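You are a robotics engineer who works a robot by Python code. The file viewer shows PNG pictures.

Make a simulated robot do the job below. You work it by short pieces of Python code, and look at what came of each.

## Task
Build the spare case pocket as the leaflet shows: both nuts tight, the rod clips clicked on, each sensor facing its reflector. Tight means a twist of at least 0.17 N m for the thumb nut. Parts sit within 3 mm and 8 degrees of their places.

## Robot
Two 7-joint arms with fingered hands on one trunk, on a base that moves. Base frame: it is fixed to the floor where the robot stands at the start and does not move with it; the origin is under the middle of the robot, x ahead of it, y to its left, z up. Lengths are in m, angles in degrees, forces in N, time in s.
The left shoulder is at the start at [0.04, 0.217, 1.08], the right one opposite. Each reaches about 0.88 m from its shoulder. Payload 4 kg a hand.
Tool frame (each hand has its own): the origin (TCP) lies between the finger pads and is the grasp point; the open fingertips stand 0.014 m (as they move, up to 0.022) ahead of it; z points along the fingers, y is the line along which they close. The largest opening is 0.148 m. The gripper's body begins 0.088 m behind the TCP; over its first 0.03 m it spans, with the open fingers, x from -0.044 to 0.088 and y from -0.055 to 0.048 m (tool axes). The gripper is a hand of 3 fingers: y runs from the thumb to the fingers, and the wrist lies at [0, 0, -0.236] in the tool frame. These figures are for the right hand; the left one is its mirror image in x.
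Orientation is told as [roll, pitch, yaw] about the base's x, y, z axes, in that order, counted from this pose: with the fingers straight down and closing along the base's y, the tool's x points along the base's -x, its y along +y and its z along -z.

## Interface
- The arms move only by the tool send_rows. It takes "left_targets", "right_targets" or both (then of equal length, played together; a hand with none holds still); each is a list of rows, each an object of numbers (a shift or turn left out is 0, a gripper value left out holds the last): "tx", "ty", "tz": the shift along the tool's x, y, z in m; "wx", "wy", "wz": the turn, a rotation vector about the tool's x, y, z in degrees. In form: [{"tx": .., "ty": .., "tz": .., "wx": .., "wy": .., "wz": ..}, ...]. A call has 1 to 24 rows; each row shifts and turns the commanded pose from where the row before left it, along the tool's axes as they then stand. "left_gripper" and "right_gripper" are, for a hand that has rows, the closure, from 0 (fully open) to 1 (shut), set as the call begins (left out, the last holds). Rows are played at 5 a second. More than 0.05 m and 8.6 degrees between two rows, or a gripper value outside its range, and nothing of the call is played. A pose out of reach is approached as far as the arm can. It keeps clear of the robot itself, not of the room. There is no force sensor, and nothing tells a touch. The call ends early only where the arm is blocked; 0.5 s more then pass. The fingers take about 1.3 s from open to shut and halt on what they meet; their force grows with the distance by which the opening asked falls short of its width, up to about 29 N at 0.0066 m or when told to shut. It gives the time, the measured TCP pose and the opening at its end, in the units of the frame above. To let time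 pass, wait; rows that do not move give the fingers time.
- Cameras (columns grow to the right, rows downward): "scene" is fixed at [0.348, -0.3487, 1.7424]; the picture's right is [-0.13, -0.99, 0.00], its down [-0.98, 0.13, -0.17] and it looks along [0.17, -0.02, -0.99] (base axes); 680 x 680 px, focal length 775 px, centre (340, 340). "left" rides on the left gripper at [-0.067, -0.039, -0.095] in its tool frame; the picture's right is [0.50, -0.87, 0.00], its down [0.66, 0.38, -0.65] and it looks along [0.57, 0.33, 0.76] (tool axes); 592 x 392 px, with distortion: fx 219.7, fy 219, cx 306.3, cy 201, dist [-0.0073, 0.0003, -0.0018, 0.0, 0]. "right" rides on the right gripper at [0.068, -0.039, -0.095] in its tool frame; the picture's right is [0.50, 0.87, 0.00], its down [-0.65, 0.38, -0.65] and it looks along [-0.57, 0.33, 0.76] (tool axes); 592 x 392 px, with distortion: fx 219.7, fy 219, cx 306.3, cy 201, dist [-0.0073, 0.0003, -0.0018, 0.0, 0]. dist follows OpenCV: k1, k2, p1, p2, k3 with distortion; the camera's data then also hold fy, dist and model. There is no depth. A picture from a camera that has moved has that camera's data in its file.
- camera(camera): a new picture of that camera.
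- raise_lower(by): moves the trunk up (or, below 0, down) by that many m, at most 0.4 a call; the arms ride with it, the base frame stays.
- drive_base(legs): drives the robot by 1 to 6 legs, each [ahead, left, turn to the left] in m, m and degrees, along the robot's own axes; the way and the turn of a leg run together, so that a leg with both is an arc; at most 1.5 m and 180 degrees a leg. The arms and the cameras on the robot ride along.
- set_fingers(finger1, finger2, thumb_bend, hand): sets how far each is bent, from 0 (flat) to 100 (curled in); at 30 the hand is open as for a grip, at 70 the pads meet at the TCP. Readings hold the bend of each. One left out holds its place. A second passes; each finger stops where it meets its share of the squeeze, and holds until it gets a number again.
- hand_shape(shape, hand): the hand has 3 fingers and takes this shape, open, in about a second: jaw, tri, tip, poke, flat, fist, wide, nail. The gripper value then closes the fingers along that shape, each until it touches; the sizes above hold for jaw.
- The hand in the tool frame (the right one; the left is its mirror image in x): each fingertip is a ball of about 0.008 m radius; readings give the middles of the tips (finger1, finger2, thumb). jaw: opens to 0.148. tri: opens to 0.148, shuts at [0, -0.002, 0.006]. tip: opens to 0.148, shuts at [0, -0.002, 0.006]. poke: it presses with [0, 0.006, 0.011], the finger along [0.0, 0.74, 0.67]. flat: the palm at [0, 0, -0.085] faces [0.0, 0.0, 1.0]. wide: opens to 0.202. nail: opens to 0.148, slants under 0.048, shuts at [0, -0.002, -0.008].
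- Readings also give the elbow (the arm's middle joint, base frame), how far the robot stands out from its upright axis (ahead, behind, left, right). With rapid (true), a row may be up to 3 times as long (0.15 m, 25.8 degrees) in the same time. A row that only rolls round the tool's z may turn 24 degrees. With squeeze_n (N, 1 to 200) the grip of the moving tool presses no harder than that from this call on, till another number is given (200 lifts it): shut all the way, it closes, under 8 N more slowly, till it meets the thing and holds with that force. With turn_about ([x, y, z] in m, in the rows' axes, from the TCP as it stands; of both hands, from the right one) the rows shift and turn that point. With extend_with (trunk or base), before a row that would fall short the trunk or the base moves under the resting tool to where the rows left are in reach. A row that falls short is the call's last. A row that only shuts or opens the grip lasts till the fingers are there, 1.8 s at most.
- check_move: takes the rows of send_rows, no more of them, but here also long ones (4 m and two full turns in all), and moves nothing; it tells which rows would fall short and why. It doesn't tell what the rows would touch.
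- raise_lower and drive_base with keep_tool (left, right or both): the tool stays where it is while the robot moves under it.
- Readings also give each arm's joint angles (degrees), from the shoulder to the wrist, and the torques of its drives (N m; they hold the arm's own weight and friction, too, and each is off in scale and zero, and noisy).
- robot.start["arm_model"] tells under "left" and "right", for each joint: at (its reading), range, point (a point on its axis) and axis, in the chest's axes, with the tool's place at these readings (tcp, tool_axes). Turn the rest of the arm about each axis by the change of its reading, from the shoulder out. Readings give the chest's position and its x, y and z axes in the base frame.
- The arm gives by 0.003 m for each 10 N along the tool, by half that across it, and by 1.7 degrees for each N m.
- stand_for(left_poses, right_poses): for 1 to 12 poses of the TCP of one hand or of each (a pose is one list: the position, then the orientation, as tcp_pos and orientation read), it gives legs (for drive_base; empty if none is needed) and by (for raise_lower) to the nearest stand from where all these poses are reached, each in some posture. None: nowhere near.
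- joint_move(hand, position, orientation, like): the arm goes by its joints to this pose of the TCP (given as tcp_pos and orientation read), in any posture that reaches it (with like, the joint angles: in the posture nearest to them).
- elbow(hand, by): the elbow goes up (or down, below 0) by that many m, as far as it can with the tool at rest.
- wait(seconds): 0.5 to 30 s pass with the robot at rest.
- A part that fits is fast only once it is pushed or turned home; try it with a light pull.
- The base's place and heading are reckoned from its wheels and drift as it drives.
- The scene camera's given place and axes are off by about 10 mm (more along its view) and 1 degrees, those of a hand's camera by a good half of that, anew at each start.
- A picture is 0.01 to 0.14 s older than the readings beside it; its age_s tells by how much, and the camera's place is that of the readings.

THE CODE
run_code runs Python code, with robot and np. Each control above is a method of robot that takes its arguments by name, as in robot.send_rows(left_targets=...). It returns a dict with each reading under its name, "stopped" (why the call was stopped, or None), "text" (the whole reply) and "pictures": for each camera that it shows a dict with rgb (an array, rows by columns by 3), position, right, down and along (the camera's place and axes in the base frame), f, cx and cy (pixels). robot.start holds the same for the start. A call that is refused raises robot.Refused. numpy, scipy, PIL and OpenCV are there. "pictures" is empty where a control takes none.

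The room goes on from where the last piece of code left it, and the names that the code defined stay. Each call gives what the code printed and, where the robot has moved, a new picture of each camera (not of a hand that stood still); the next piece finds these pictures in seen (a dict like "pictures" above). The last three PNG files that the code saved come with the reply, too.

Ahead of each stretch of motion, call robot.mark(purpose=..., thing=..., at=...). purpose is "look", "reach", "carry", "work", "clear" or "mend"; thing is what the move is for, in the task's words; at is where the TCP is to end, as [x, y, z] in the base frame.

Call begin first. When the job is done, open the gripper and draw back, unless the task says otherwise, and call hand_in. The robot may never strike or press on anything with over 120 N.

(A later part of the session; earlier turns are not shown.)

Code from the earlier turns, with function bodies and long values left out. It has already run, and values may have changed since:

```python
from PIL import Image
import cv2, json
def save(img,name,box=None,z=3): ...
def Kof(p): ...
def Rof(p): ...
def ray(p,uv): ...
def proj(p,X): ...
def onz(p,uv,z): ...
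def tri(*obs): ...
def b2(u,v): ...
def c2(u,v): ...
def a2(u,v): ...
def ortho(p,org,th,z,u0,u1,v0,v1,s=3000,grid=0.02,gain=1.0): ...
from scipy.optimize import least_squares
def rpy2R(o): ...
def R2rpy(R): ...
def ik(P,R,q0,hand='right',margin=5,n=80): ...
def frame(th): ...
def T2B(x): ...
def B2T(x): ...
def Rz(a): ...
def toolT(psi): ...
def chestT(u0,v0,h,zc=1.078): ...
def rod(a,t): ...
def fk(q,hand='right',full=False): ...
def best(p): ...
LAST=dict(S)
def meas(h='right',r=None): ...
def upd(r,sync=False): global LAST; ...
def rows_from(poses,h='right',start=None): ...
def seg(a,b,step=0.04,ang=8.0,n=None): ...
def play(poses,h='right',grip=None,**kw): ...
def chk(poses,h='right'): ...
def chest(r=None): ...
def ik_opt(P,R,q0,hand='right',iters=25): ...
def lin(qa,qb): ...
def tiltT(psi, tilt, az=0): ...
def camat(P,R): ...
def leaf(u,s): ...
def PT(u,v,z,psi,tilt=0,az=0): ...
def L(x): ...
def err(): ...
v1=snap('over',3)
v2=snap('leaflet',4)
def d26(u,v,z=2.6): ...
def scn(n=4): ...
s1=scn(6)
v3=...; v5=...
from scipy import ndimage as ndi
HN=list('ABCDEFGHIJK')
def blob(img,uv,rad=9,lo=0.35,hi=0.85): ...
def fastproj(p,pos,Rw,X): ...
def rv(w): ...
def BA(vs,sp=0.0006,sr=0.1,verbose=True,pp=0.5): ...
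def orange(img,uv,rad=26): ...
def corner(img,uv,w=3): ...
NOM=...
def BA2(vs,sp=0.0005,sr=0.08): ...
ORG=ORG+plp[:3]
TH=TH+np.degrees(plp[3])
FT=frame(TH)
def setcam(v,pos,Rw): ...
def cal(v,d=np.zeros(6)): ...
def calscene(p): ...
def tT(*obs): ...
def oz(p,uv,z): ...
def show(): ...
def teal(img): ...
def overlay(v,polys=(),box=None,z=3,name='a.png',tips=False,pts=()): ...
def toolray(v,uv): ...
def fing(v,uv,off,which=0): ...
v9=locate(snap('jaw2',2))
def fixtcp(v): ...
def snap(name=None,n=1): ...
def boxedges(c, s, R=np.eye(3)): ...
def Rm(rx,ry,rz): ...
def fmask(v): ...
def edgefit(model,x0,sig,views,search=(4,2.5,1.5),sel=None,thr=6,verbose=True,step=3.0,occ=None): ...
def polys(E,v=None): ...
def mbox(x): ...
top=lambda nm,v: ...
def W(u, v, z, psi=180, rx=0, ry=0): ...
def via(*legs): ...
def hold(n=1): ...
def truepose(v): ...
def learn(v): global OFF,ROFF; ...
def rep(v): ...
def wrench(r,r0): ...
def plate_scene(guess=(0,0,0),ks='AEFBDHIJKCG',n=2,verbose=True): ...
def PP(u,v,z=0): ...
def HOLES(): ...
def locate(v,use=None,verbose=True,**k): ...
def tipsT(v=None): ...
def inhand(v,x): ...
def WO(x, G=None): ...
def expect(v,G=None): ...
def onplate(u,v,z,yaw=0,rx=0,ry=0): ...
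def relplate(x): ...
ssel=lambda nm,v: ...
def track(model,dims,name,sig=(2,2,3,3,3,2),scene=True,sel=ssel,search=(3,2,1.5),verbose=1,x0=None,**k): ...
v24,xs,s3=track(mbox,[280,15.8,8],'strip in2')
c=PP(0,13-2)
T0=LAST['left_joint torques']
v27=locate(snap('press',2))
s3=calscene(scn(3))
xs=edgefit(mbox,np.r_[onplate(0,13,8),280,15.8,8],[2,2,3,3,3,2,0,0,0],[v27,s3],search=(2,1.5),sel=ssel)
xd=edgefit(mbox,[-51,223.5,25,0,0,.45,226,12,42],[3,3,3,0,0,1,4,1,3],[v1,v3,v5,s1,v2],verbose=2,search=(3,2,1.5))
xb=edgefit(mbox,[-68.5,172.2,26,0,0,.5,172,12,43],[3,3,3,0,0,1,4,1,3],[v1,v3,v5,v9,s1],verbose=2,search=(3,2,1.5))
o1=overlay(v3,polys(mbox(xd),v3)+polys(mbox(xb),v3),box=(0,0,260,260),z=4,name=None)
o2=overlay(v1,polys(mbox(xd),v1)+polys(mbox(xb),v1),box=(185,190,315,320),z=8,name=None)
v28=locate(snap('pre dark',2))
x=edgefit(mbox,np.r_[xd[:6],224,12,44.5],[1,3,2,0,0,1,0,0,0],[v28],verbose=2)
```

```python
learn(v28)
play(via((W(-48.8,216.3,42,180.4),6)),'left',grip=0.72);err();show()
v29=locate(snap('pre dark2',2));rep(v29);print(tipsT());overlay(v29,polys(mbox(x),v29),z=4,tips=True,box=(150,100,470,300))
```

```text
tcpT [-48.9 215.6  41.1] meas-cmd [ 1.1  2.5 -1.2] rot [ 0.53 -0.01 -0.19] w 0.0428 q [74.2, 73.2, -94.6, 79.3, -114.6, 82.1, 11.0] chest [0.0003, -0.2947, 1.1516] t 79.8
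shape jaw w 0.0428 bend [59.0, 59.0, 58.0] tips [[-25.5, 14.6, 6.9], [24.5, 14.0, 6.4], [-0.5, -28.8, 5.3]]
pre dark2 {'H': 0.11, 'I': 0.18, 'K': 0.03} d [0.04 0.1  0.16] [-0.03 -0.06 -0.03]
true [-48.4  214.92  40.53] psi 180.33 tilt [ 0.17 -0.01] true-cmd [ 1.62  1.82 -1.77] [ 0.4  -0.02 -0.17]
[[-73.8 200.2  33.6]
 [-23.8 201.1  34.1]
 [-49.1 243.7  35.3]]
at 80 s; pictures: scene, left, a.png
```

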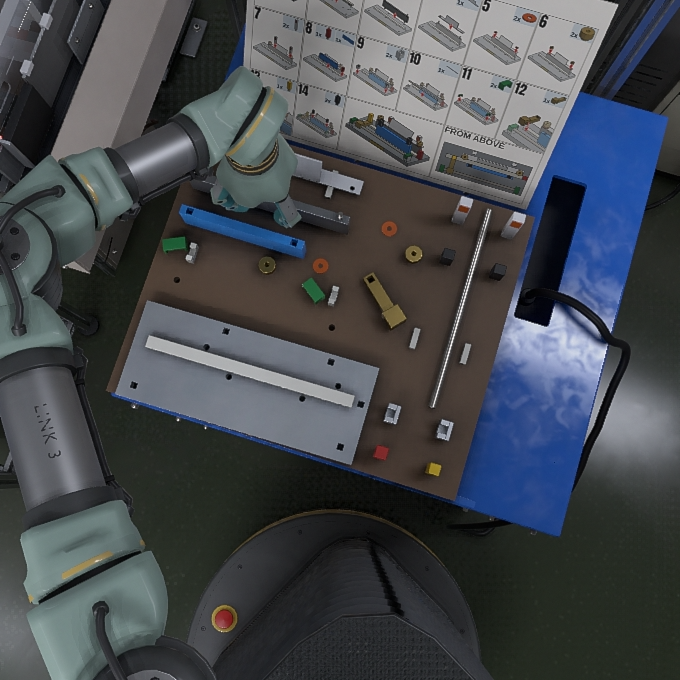

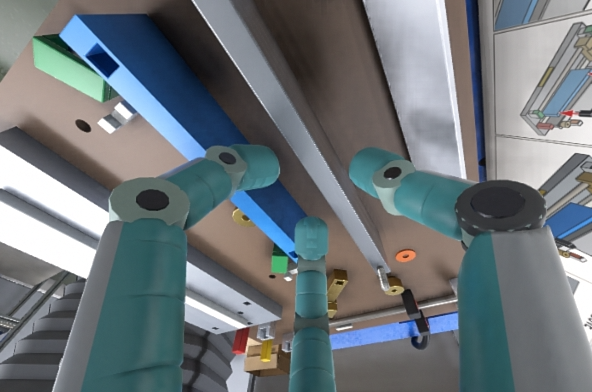

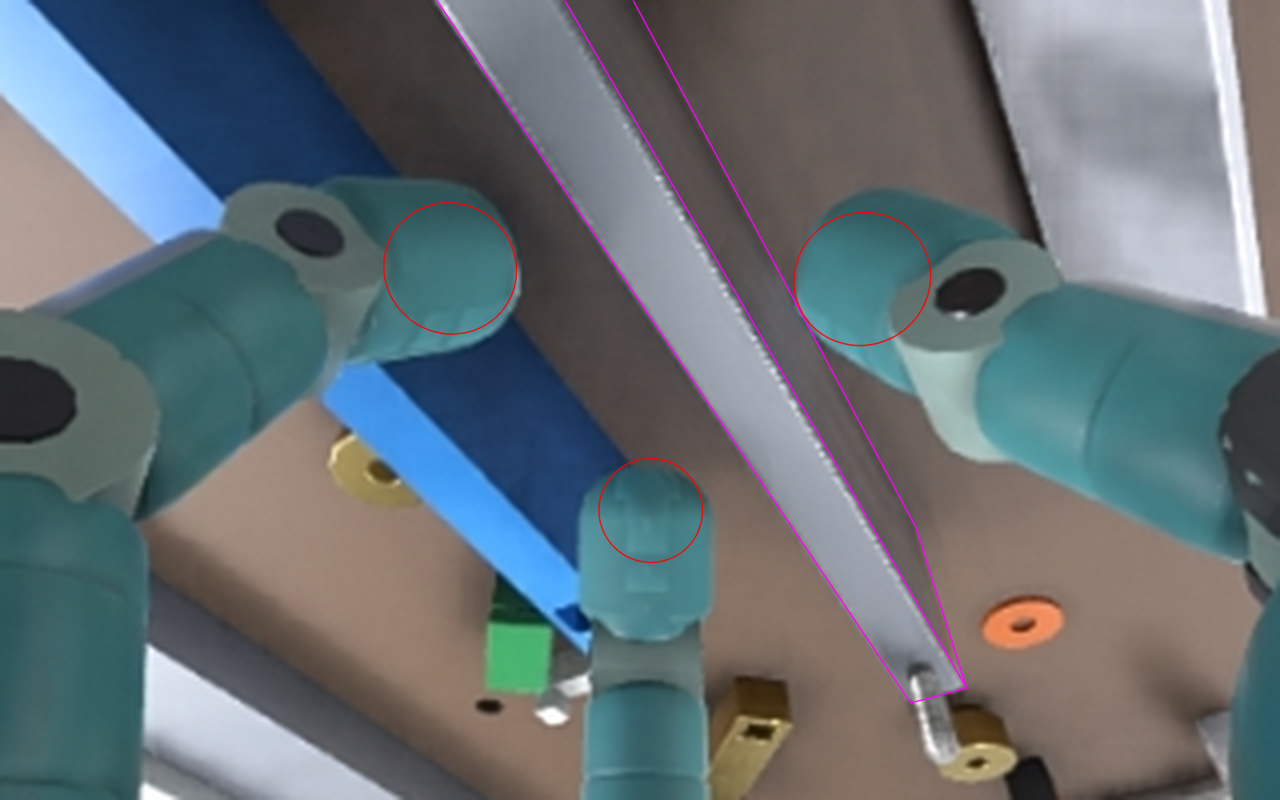

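```python
learn(v29)
play(via((W(-48.9,217.3,21,180.43),7)),'left')
play(hold(1),'left',grip=1.0,squeeze_n=25);err();show()
v30=locate(snap('dark grip',2));rep(v30);print(tipsT())
DD=[224,12,44.5]
x=edgefit(mbox,np.r_[xd[:6],DD],[.3,3,.5,0,0,1,0,0,0],[v30],verbose=1);GRIP=inhand(v30,x)
robot.mark(purpose='carry',thing='dark rail',at=L(WO(onplate(25,27.5,45))[0]))
play(via((W(-48.9,217.3,37,180.43),4),(W(-48.9,217.3,50,180.43),7)),'left');err();show()
v31,x,s3=track(mbox,DD,'dark lifted',search=(5,3,1.5),verbose=2)
overlay(v31,polys(mbox(x),v31),z=2.6,tips=True);overlay(s3,polys(mbox(x),s3),box=(160,110,380,270),z=7,name='b.png')
```

```text
tcpT [-52.  216.2  20.6] meas-cmd [-1.5  0.7 -2.2] rot [-0.   -0.23 -0.38] w 0.0149 q [71.5, 71.5, -94.5, 76.0, -112.8, 79.6, 10.2] chest [0.0007, -0.2944, 1.1516] t 83.7
shape jaw w 0.0149 bend [71.0, 71.0, 64.0] tips [[-3.4, 5.4, 3.9], [6.9, 4.6, 2.6], [0.5, -16.4, 4.7]]
dark grip {'G': 0.03, 'H': 0.02} d [ 0.26  0.47 -0.57] [ 0.05 -0.03  0.02]
true [-49.87 216.76  19.58] psi 180.40 tilt [-0.5  -0.05] true-cmd [ 0.65  1.28 -3.19] [-0.1  -0.07 -0.19]
[[-53.2 211.3  15.7]
 [-42.9 212.2  17. ]
 [-49.5 233.1  14.7]]
fit [-49.25 222.94  25.59   0.     0.     0.59 224.    12.    44.5 ] sd [0.29 0.13 0.34 0.   0.   0.04 0.   0.   0.  ]
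tcpT [-52.  217.4  48.9] meas-cmd [-1.5  1.9 -2.9] rot [-0.   -0.23 -0.38] w 0.0149 q [75.2, 73.2, -94.1, 78.3, -114.7, 84.5, 8.8] chest [0.0008, -0.2947, 1.1516] t 85.4
shape jaw w 0.0149 bend [71.0, 71.0, 64.0] tips [[-3.4, 5.4, 3.9], [6.9, 4.6, 2.6], [0.5, -16.4, 4.7]]
dark lifted {'G': 0.05, 'H': 0.06} d [-0.32  0.49  0.11] [ 0.   -0.03  0.01]
true [-50.77 217.88  49.69] psi 180.33 tilt [-0.33 -0.11] true-cmd [-0.25  2.39 -2.08] [ 0.07 -0.14 -0.26]
expect [-45.03 241.49  55.71   0.17  -0.07  -0.79]
fit [-49.5  224.34  56.24  -1.83   0.06   2.1  224.    12.    44.5 ] sd [0.22 0.09 0.21 0.17 0.13 0.06 0.   0.   0.  ]
  dark lifted:v-z+(52)0.22 dark lifted:v+z-(38)-0.08 dark lifted:v+z+(61)-0.54 dark lifted:u+z+(1)0.15 dark lifted:u+v+(8)0.15 sc:v-z+(48)0.10 sc:v+z+(35)-0.02 sc:u+z+(3)-0.07
rel plate [-44.38 241.77  56.24  -1.83   0.06   0.79]
at 85 s; pictures: scene, left, a.png, b.png
```

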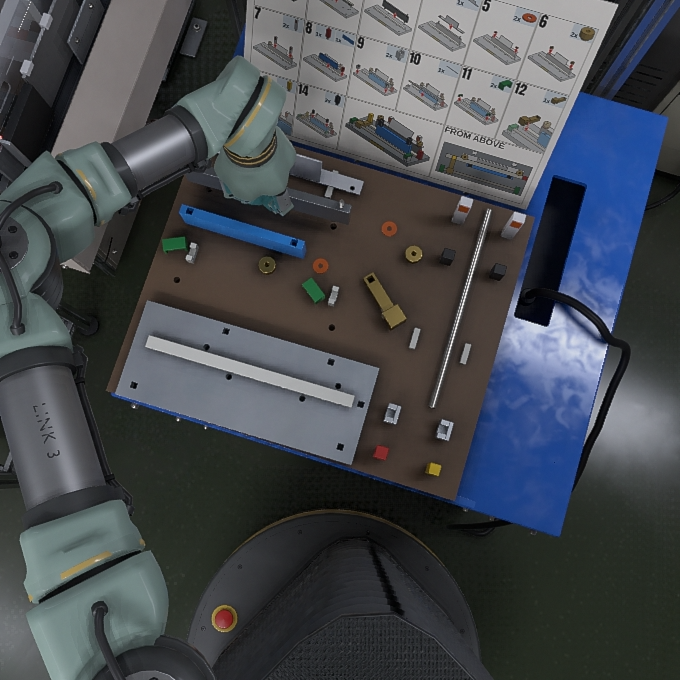

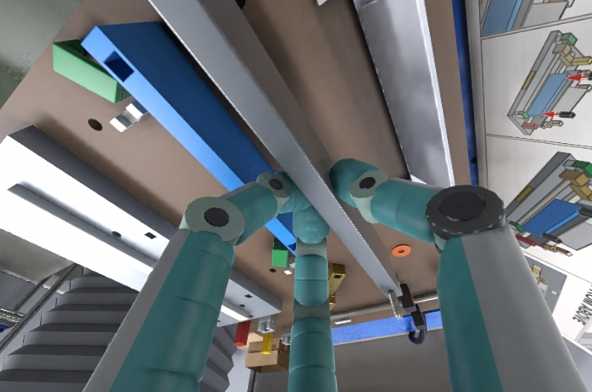

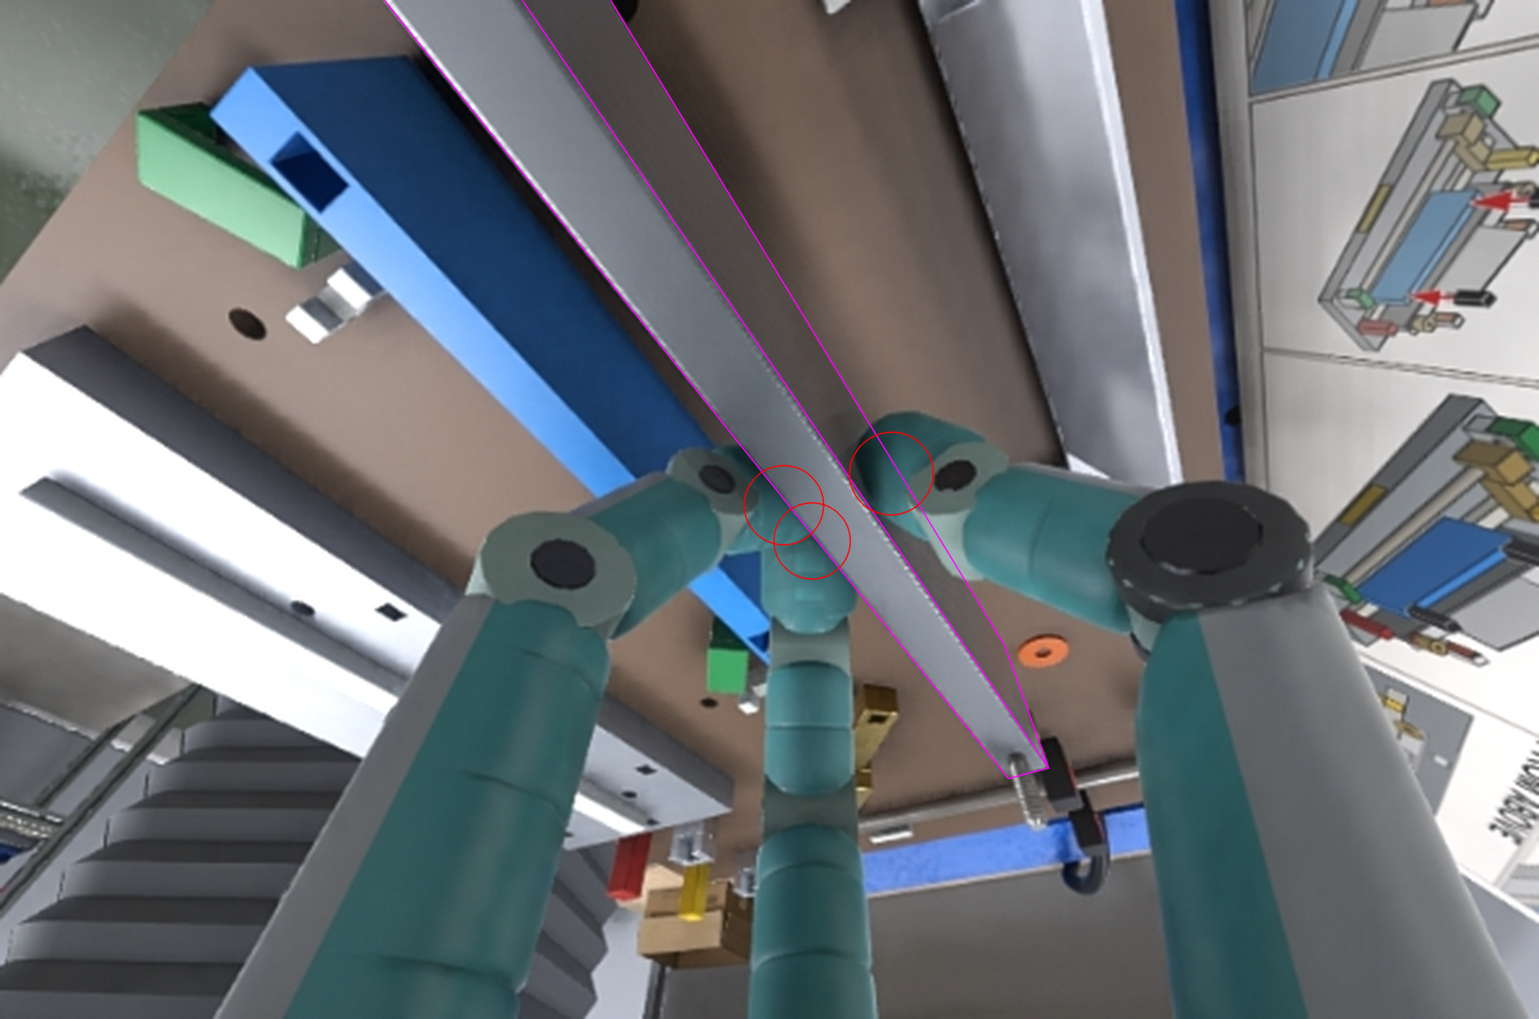

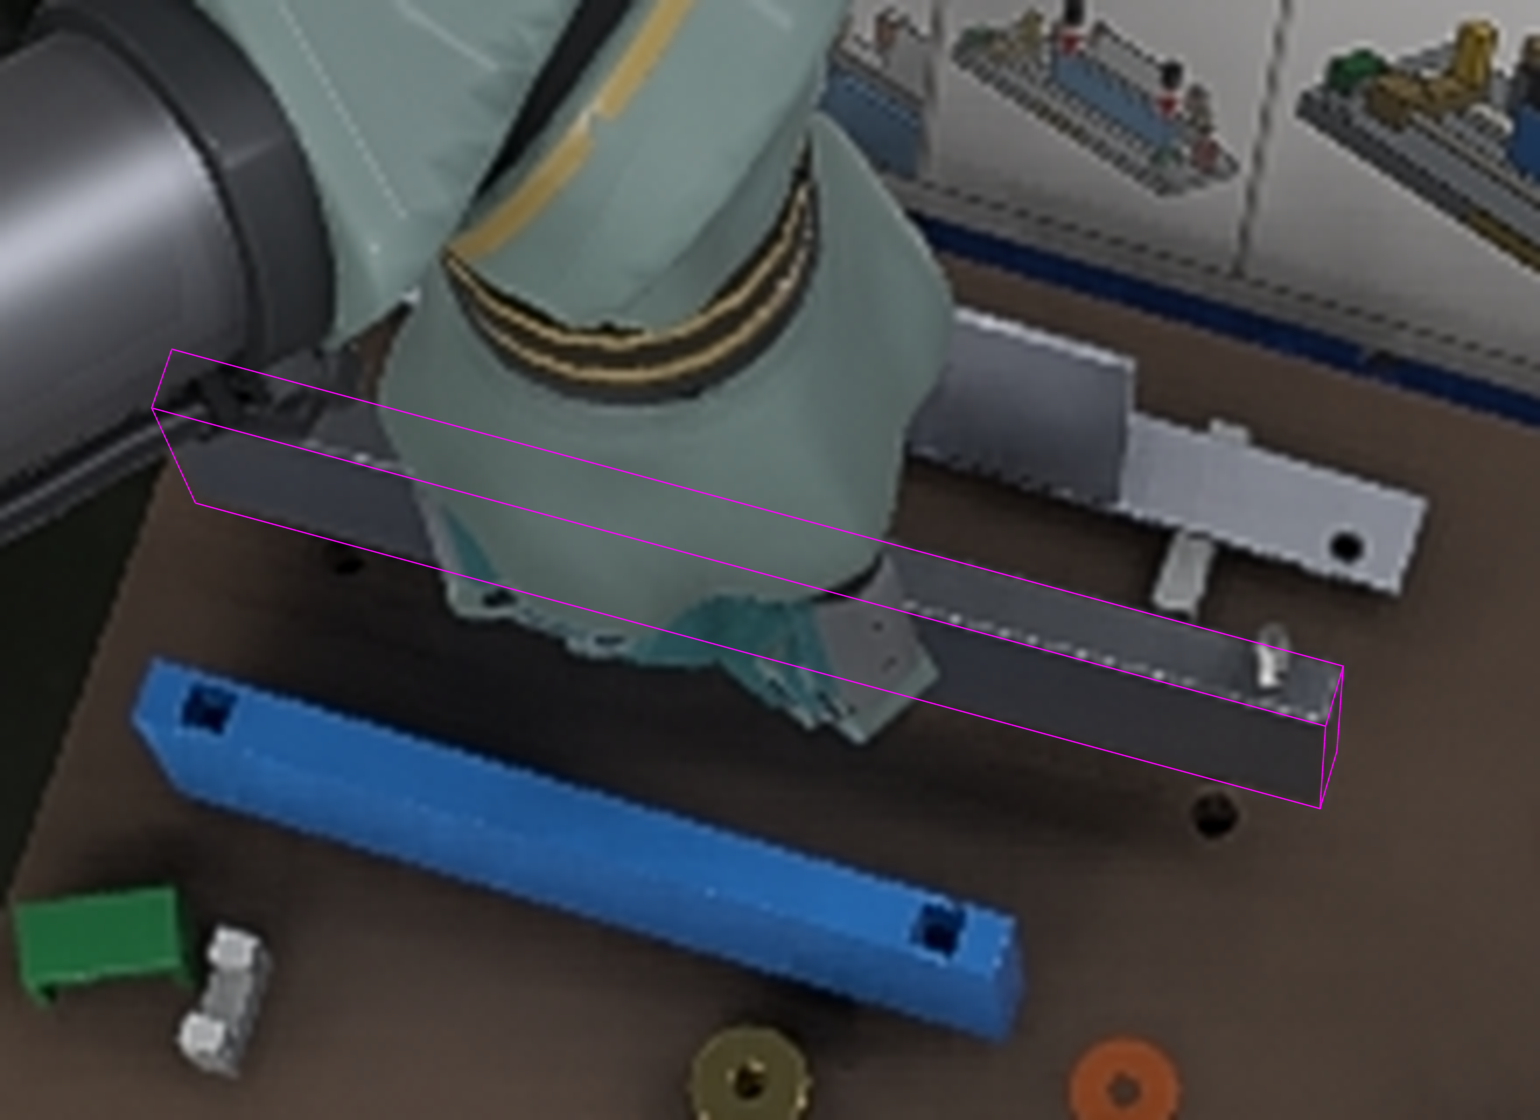

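```python
GRIP=inhand(v31,x);learn(v31)
a=np.r_[-45,215,93,0,0,1.5];b=np.r_[-5,120,93,0,0,1.4]
OFF=np.array([0.5,2.3,-2.0])
play(via((WO(a),20),(WO(b),35),(WO(onplate(25,30,72)),35),(WO(onplate(25,27.5,63)),6)),'left');err();show()
v32,x,s3=track(mbox,DD,'dark over',search=(4,2.5,1.5),verbose=2)
for uv in [(-139,221.6),(41,223)]:
    b_=blob(s3['rgb'],proj(s3,T2B(np.r_[uv,-18]/1e3)),7,);print('tray hole',None if b_ is None else oz(s3,b_,-18))
overlay(v32,polys(mbox(x),v32),z=2.6,pts=[PP(*NOM['C']),PP(*NOM['D'])]);overlay(s3,polys(mbox(x),s3),box=(140,280,400,440),z=6,name='b.png')
```

```text
tcpT [22.7  5.5 56.7] meas-cmd [-0.2  2.3 -1.6] rot [ 0.17 -0.12  0.01] w 0.0149 q [68.2, 86.5, -95.7, 133.8, -136.8, 84.3, 54.6] chest [0.0, -0.2944, 1.1516] t 88.1
shape jaw w 0.0149 bend [72.0, 71.0, 64.0] tips [[-3.4, 5.4, 3.9], [6.9, 4.6, 2.6], [0.5, -16.4, 4.7]]
dark over {'I': 0.04} d [-0.72 -0.29 -1.04] [-0.01  0.06 -0.01]
true [22.3   4.38 55.96] psi 179.82 tilt [ 1.41 -0.  ] true-cmd [-0.6   1.21 -2.29] [-0.02 -0.02  0.02]
expect [23.86 26.45 62.69 -0.09  0.12  0.28]
fit [ 25.21   8.52  56.42   1.31  -0.65   2.01 224.    12.    44.5 ] sd [0.41 0.11 0.31 0.13 0.18 0.07 0.   0.   0.  ]
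  dark over:v-z+(52)-0.11 dark over:v+z-(41)0.01 dark over:v+z+(58)0.45 dark over:u+z+(3)-0.09 dark over:u+v+(3)0.15 sc:v-z+(37)-0.43 sc:v+z+(10)0.63 sc:u+z+(3)0.18
rel plate [25.39 24.3  56.42  1.31 -0.65  0.7 ]
tray hole [-138.9  220.9  -18. ]
tray hole [ 41.  222.6 -18. ]
at 88 s; pictures: scene, left, a.png, b.png
```

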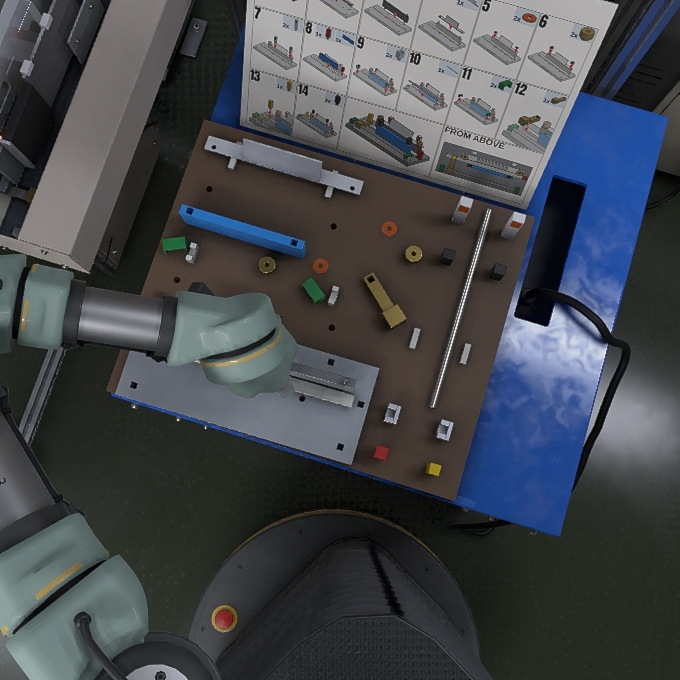

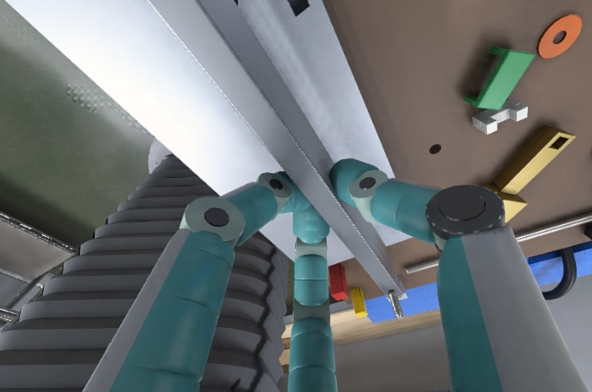

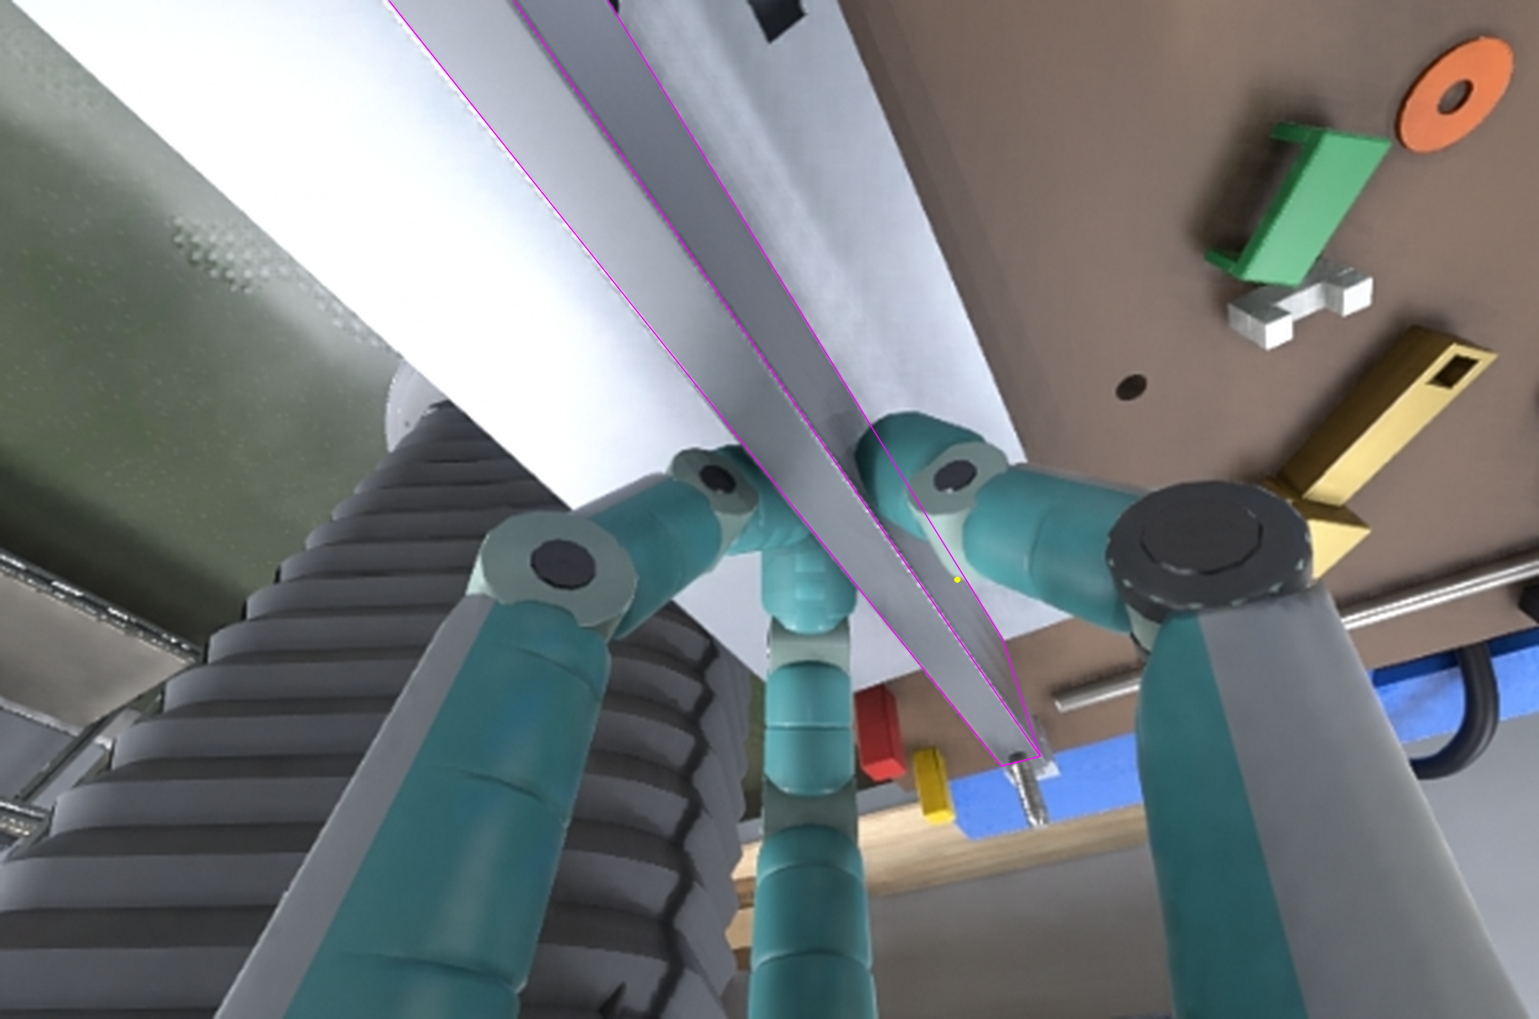

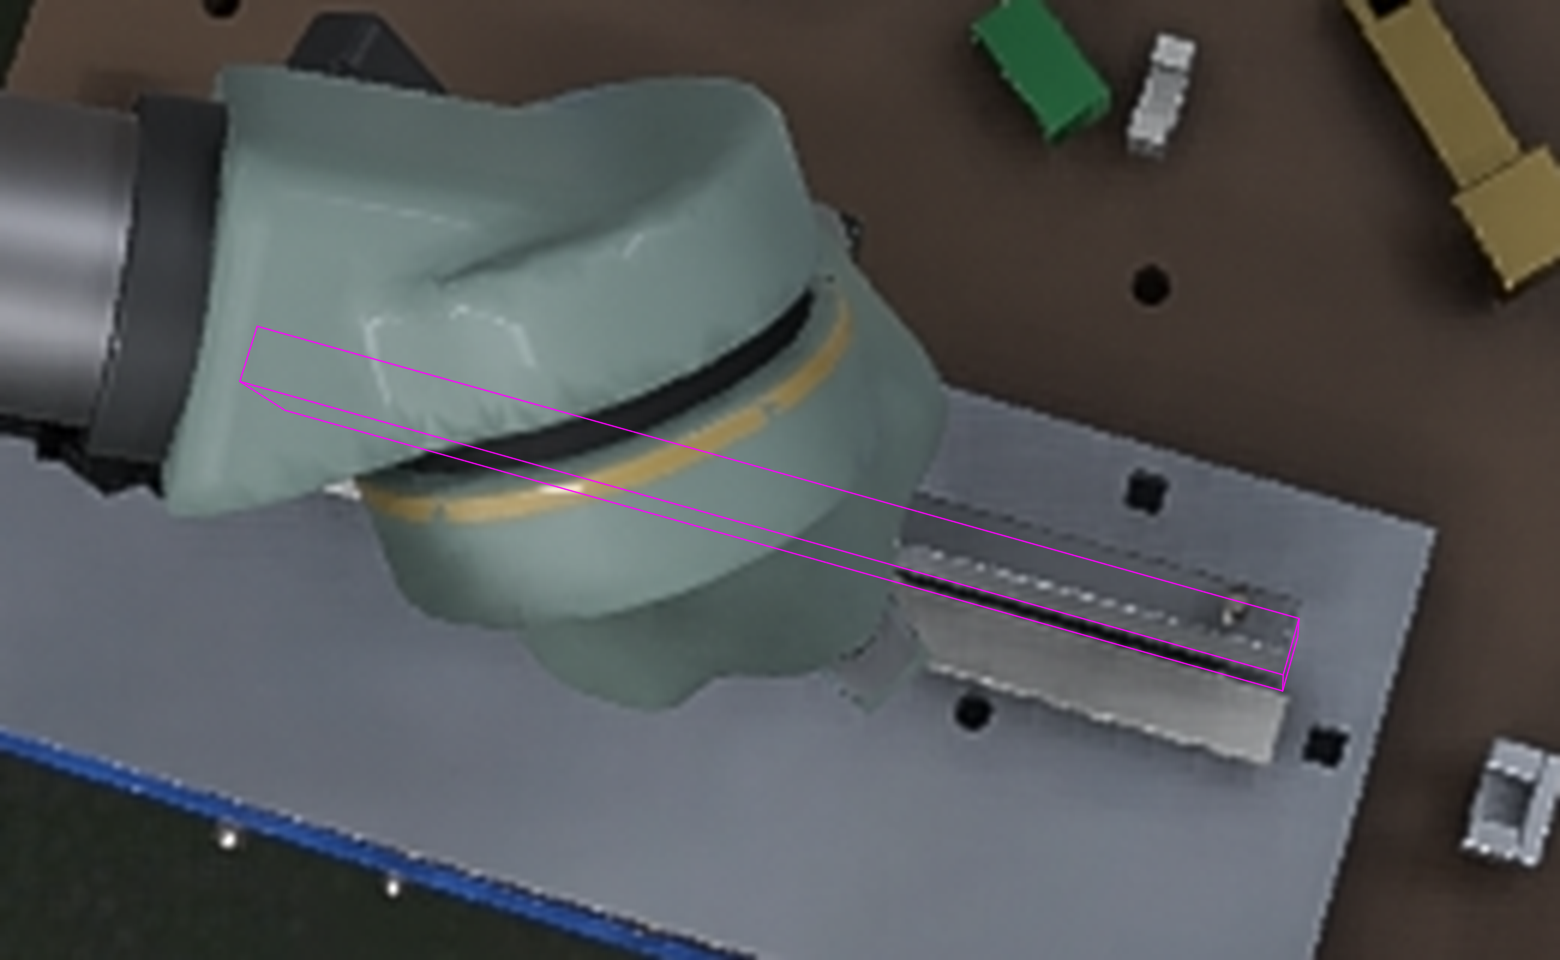

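```python
TRAY={}
for nm,uv in dict(t1=(-139,221.6),t2=(41,223),t3=(82,88.3),t4=(-138,86.5)).items():
    b_=blob(s3['rgb'],proj(s3,T2B(np.r_[uv,-18]/1e3)),7);TRAY[nm]=oz(s3,b_,-18);print(nm,TRAY[nm])
def edgemeas(v,p,q,sr_,thr=8,step=4.0):
    Rw=Rof(v);img=v['rgb'].astype(np.float32);fm=fmask(v);ln=np.linalg.norm(q-p);n=max(3,int(ln/step));t=(np.arange(n)+.5)/n
    XB=ORG+(p+(q-p)*t[:,None])/1e3@FT.T;XB=XB[((XB-v['position'])@Rw[2])>0.03]
    if not len(XB):return None
    uv=fastproj(v,v['position'],Rw,XB);tg=fastproj(v,v['position'],Rw,XB+FT@(q-p)/ln*1e-4)-uv;tg/=np.linalg.norm(tg,axis=1)[:,None];nr=np.c_[-tg[:,1],tg[:,0]]
    ok=(uv[:,0]>5)&(uv[:,1]>5)&(uv[:,0]<img.shape[1]-6)&(uv[:,1]<img.shape[0]-6);ok[ok]&=~fm[uv[ok,1].astype(int),uv[ok,0].astype(int)]
    if not ok.any():return None
    XB,uv,nr,tg=XB[ok],uv[ok],nr[ok],tg[ok];ss=np.arange(-sr_-1,sr_+1.01,0.125);gs=[]
    for o_ in(-2,0,2):
        G=(uv[:,None]+nr[:,None]*ss[None,:,None]+tg[:,None]*o_).astype(np.float32);pf=cv2.remap(img,G[...,0],G[...,1],cv2.INTER_CUBIC)
        gs.append(np.linalg.norm(ndi.gaussian_filter1d(pf,4,axis=1,order=1),axis=2)*8/1.732)
    js=np.array([g.argmax(1) for g in gs]);g=np.mean(gs,0);j=g.argmax(1);ok=(g.max(1)>thr)&(np.abs(ss[j])<sr_)&(np.ptp(js,axis=0)<=5)
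    return (XB[ok],uv[ok]+nr[ok]*ss[j[ok]][:,None],nr[ok]) if ok.sum()>=3 else None
STATIC=[]
def statics():
    c=[PP(-160.05,-65.1),PP(160.05,-65.1),PP(160.05,65.1),PP(-160.05,65.1)]
    return [(c[i],c[(i+1)%4],n) for i,n in enumerate(['F','R','B','L'])]+STATIC
HIDE=set()
def locate(v,verbose=True,sp=0.0007,sr=0.09,skip=()):
    cal(v);X=HOLES();X.update({k:T2B(p/1e3) for k,p in TRAY.items()});obs={};tm=ndi.binary_dilation(teal(v['rgb']),iterations=2)
    for k in X:
        if k in HIDE or k in skip:continue
        Xc=Rof(v)@(X[k]-v['position'])
        if Xc[2]<0.03:continue
        uv=proj(v,X[k]);r_=int(np.clip(0.0065*220/Xc[2]*np.linalg.norm(Xc)/Xc[2]+4,6,28))
        if not(0<=uv[0]<592 and 0<=uv[1]<392):continue
        b=blob(v['rgb'],uv,r_)
        if b is None or np.linalg.norm(b-uv)>1+0.002*220/Xc[2]:continue
        rr=max(2,int(0.005*220/Xc[2]));x,y=int(b[0]),int(b[1])
        if tm[max(0,y-rr):y+rr+1,max(0,x-rr):x+rr+1].mean()>0.15:continue
        obs[k]=b
    d=np.zeros(6);ks=list(obs)
    for sr_ in (3.5,1.5):
        M=[(n,edgemeas(v,p,q,sr_)) for p,q,n in statics() if n not in skip];M=[m for m in M if m[1] is not None]
        def parts(d):
            cal(v,d);Rw=Rof(v)
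            h=fastproj(v,v['position'],Rw,np.array([X[k] for k in ks]))-np.array([obs[k] for k in ks]) if ks else np.zeros((0,2))
            return h,[((fastproj(v,v['position'],Rw,m[0])-m[1])*m[2]).sum(1) for n,m in M]
        def res(d):
            h,e=parts(d);rb=lambda a,s:np.sign(a)*np.sqrt(np.log1p((a/s)**2))
            return np.concatenate([(rb(h,0.3)*np.array([2.5 if k in HN else 1.2 for k in ks])[:,None]).ravel()]+[rb(a,0.4)*2.5/np.sqrt(max(1,len(a)/2.5)) for a in e]+[d[:3]/sp,d[3:]/np.radians(sr)])
        o=least_squares(res,d,x_scale=1e-3);d=o.x;h,e=parts(d)
    sd=np.sqrt(np.diag(FT.T@np.linalg.inv(o.jac.T@o.jac)[:3,:3]@FT))*1e3;v['obs']=obs
    if verbose:print(v['name'],{k:round(float(np.linalg.norm(a)),2) for k,a in zip(ks,h)},' '.join('%s(%d)%.2f'%(m[0],len(a),np.median(a)) for m,a in zip(M,e)),'d',(d[:3]@FT*1e3).round(2),'sd',sd.round(2))
    return v
HIDE={'A','B'}
for v in (v24,v30,v31):
    if v is v30:tr=TRAY;TRAY={k:tr[k] for k in ('t3','t4')}
    locate(v);rep(v)
TRAY=tr
locate(v32,skip='CDIEF');rep(v32)
x=edgefit(mbox,[-49.2,222.6,26.8,0,0,.5,224,12,44.8],[.3,3,0,0,0,1,0,1,0],[v30],verbose=2);DD=list(x[6:]);GRIP=inhand(v30,x)
x=edgefit(mbox,np.r_[expect(v31)+[0,0,0,-2,0,1.6],DD],[.5,1,.3,2,1,2,0,0,0],[v31],verbose=2);GRIP=inhand(v31,x)
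x=edgefit(mbox,np.r_[expect(v32),DD],[.5,1,.3,2,1,2,0,0,0],[v32],verbose=2);print(relplate(x))
x=edgefit(mbox,x,[2,1,.3,2,1,2,0,0,0],[v32,s3],verbose=2,search=(1.2,1),sel=ssel);print(relplate(x))
overlay(s3,polys(mbox(x),s3),box=(270,345,380,425),z=12,name='b.png')
```

```text
t1 [-138.9  220.9  -18. ]
t2 [ 41.  222.6 -18. ]
t3 [ 82.1  87.8 -18. ]
t4 [-137.8   85.9  -18. ]
strip in2 {'D': 0.46, 'F': 1.32, 'G': 0.07, 'H': 0.06, 'K': 0.25} F(34)-0.01 R(23)-0.01 B(39)0.00 d [-0.21 -0.05 -1.04] sd [0.09 0.03 0.07]
true [-23.53 -10.51   0.6 ] psi 180.75 tilt [-4.59 -4.99] true-cmd [ 0.5   2.76 -1.84] [0.08 0.13 0.04]
dark grip {'G': 0.06, 'H': 0.05, 't3': 0.28, 't4': 0.12} F(28)-0.00 R(25)0.00 B(51)-0.01 d [ 0.37  0.33 -0.48] sd [0.19 0.23 0.21]
true [-49.76 216.63  19.67] psi 180.39 tilt [-0.44 -0.06] true-cmd [ 0.76  1.15 -3.1 ] [-0.04 -0.09 -0.21]
dark lifted {'G': 0.08, 'H': 0.06, 't3': 0.21, 't4': 0.1} F(35)0.00 R(28)0.00 B(55)-0.01 d [-0.3   0.43  0.12] sd [0.21 0.22 0.25]
true [-50.75 217.82  49.71] psi 180.34 tilt [-0.32 -0.11] true-cmd [-0.23  2.33 -2.06] [ 0.08 -0.14 -0.26]
dark over {'t3': 0.15} R(12)-0.02 B(29)-0.01 d [-0.1   0.54 -0.32] sd [0.41 0.11 0.38]
true [22.92  5.21 56.68] psi 179.88 tilt [ 1.44 -0.03] true-cmd [ 0.03  2.03 -1.58] [ 0.01 -0.05  0.08]
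fit [-49.11 223.17  26.8    0.     0.     0.64 224.    11.58  44.8 ] sd [0.27 0.04 0.   0.   0.   0.05 0.   0.09 0.  ]
  dark grip:v-z+(51)0.00 dark grip:v+z-(1)-1.13 dark grip:v+z+(59)0.12 dark grip:u+z+(2)-0.08 dark grip:u+v+(12)-0.75
fit [-50.19 224.24  56.59  -1.43   0.05   2.19 224.    11.58  44.8 ] sd [0.49 0.11 0.25 0.19 0.18 0.08 0.   0.   0.  ]
  dark lifted:v-z+(51)0.09 dark lifted:v+z-(37)-0.21 dark lifted:v+z+(55)-0.10 dark lifted:u+z+(2)0.15 dark lifted:u+v+(7)0.33
fit [ 23.44  11.43  63.65   0.24   0.6    1.87 224.    11.58  44.8 ] sd [0.48 0.1  0.26 0.11 0.21 0.07 0.   0.   0.  ]
  dark over:v-z+(49)0.01 dark over:v+z-(39)0.00 dark over:v+z+(56)-0.00 dark over:u+z+(3)-0.00 dark over:u+v+(5)0.49
[23.69 27.25 63.65  0.24  0.6   0.56]
fit [ 22.73  11.38  63.58   0.25   0.36   1.95 224.    11.58  44.8 ] sd [0.69 0.09 0.23 0.11 0.21 0.07 0.   0.   0.  ]
  dark over:v-z+(46)-0.09 dark over:v+z-(38)-0.01 dark over:v+z+(54)0.02 dark over:u+z+(3)0.08 dark over:u+v+(5)0.39 sc:v-z+(27)-0.09 sc:v+z+(30)0.54 sc:u+z+(2)-0.17
[22.98 27.22 63.58  0.25  0.36  0.64]
at 88 s; pictures: b.png
```

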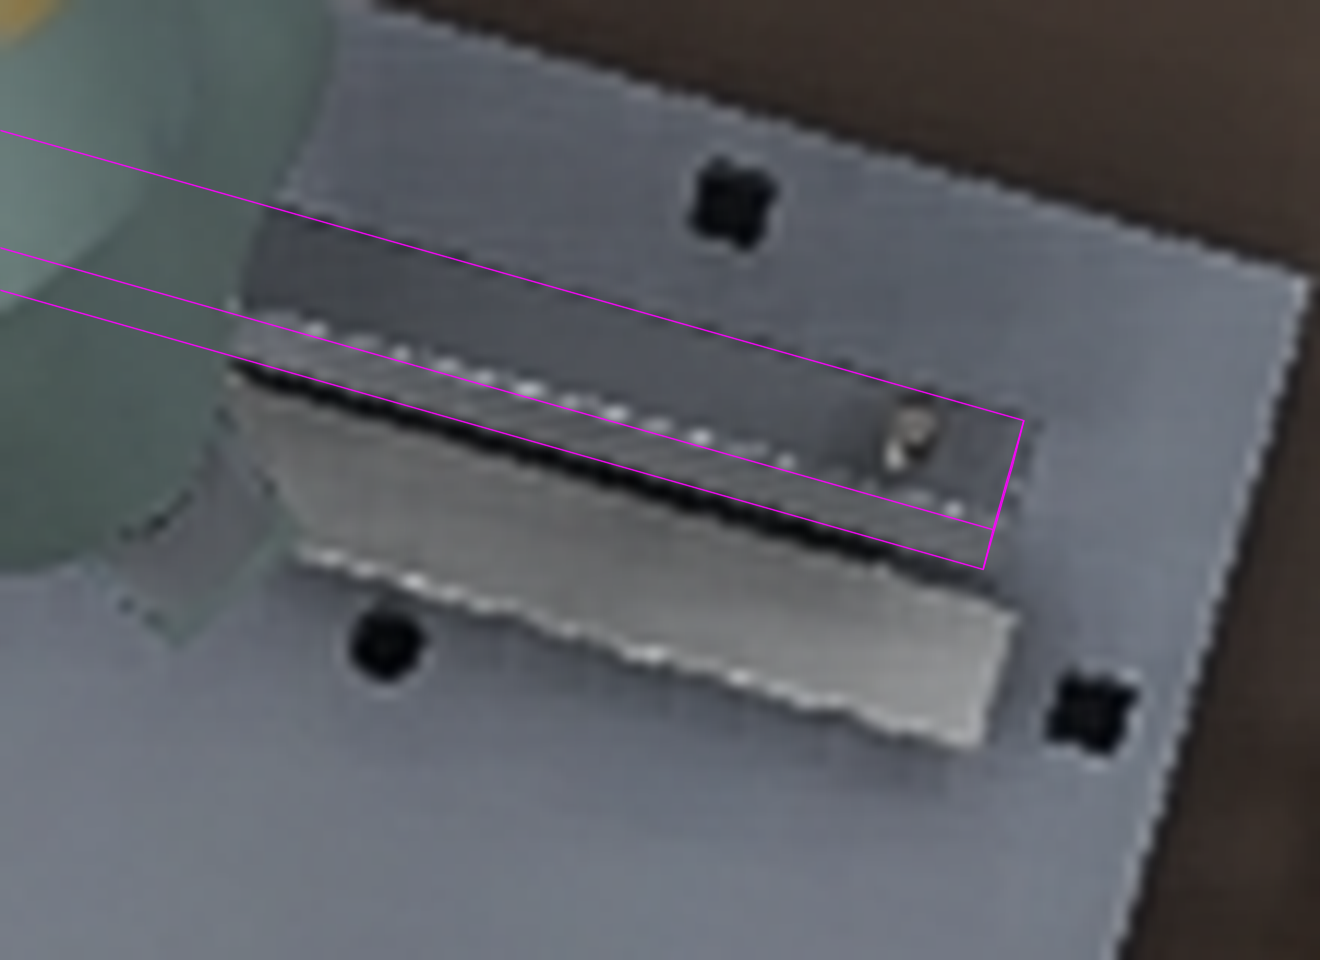

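```python
def planview(v,x,u0,u1,v0,v1,dz=0,s=16000,gain=1.0,grid=0.005):
    # plan view in the thing's own frame, on the plane of its top + dz
    c=T2B(np.array([x[0],x[1],x[2]+dz])/1e3)
    return ortho(v,c,TH+x[5],c[2]-np.radians(x[4])*(u0+u1)/2e3,u0/1e3,u1/1e3,v0/1e3,v1/1e3,s=s,gain=gain,grid=grid)
s3b=calscene(scn(10));xt=np.r_[-48.95,222.2,26.8,0,0,.5]
ims=[planview(s1,xt,80,125,-15,15,gain=2.2),planview(s3b,x,80,125,-15,15,gain=2.2),planview(v3,xt,80,125,-15,15),planview(v32,x,80,125,-15,15)]
Image.fromarray(np.vstack([np.hstack(ims[:2]),np.hstack(ims[2:])])).save('a.png')
```

```text
at 88 s; pictures: a.png
```

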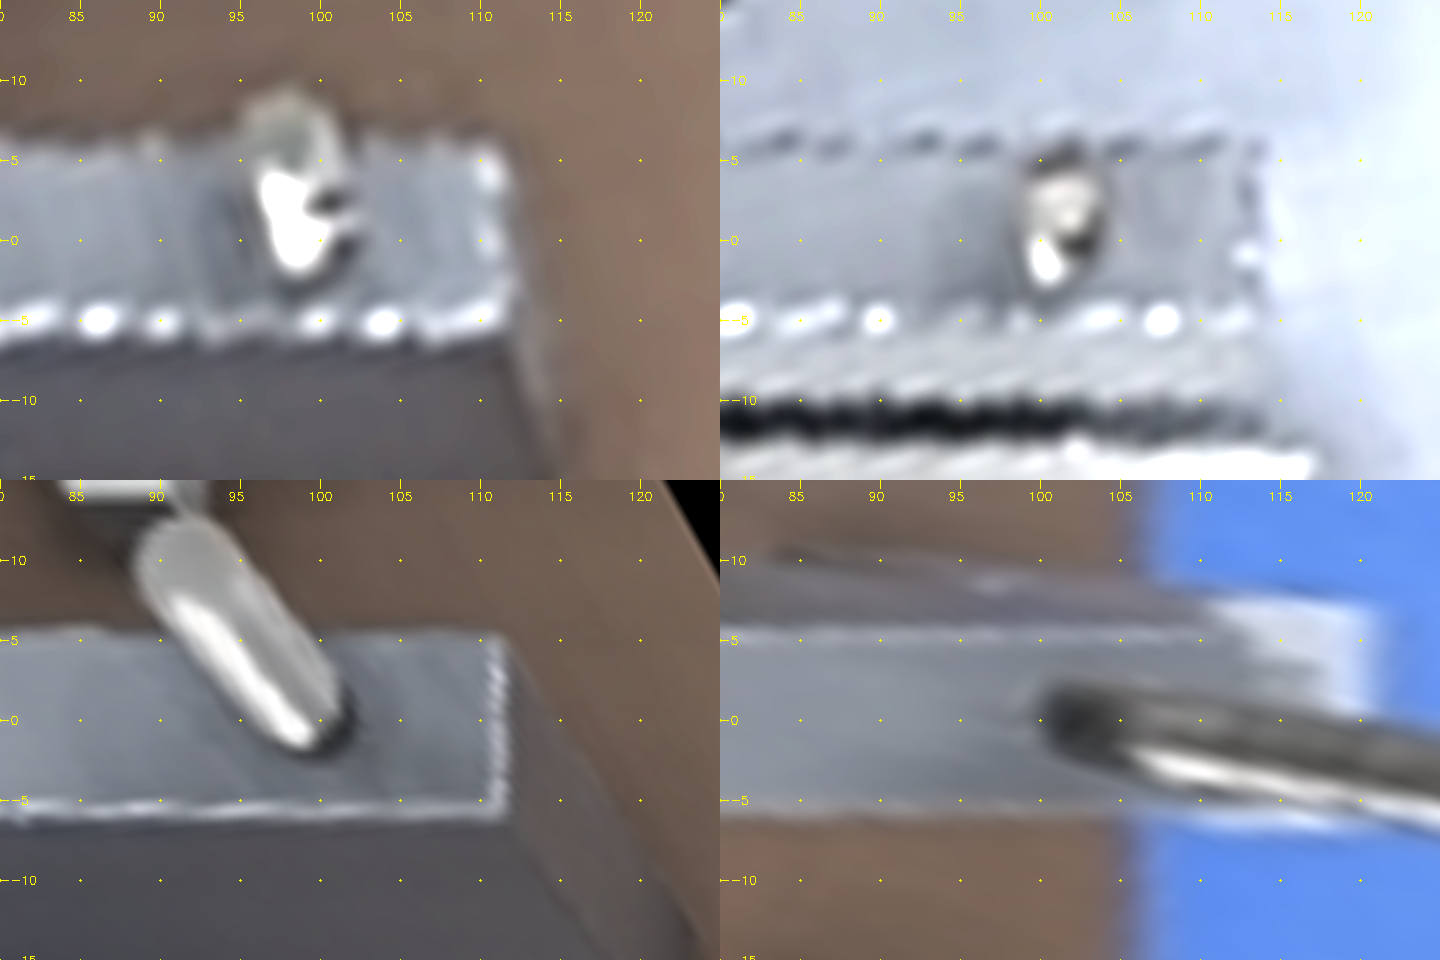

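```python
x=np.r_[onplate(25.1,27.25,63.6,0.62,0.25,0.0),DD];GRIP=inhand(v32,x);learn(v32);HIDE|=set('CD')
_l=locate
def track(model,dims,name,sig=(2,2,3,3,3,2),scene=True,sel=ssel,search=(3,2,1.5),verbose=1,x0=None,skip=(),**k):
    v=locate(snap(name,2),skip=skip);rep(v);vs=[v]+([calscene(scn(3))] if scene else [])
    xe=np.r_[expect(v),dims];print('expect',relplate(xe))
    x=edgefit(model,xe if x0 is None else np.r_[x0,dims],list(sig)+[0]*len(dims),vs,verbose=verbose,search=search,sel=sel,**k);print('rel plate',relplate(x))
    return v,x,vs[-1]
play(via((WO(onplate(25,27.5,57)),3,1)),'left');err()
v33,x,_=track(mbox,DD,'dark near',sig=(0,1,0,1,0,1),scene=False,skip='IEF',verbose=2)
s3=calscene(scn(6));Image.fromarray(np.hstack([planview(s3,x,80,125,-15,15,gain=2.2),planview(v33,x,80,125,-15,15)])).save('a.png')
```

```text
tcpT [23.6  5.7 51.1] meas-cmd [ 0.9  2.3 -0.6] rot [ 0.12 -0.12  0.23] w 0.0149 q [67.5, 85.8, -96.1, 133.1, -137.1, 83.3, 54.7] chest [0.0, -0.2944, 1.1516] t 89.2
dark near {'t3': 0.34} R(14)-0.03 B(28)-0.01 d [0.66 0.27 0.15] sd [0.49 0.1  0.39]
true [23.42  5.9  50.36] psi 179.35 tilt [ 1.29 -0.08] true-cmd [ 0.7   2.48 -1.32] [ 0.11 -0.08  0.17]
expect [25.67 27.93 57.27  0.1  -0.03  0.09]
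fit [ 25.41  12.19  57.27   0.04  -0.03   1.48 224.    11.58  44.8 ] sd [0.   0.05 0.   0.1  0.   0.04 0.   0.   0.  ]
  dark near:v-z+(53)0.02 dark near:v+z-(40)0.01 dark near:v+z+(59)-0.01 dark near:u+z+(2)0.44 dark near:u+v+(5)0.08
rel plate [25.67 27.97 57.27  0.04 -0.03  0.17]
at 89 s; pictures: scene, left, a.png
```

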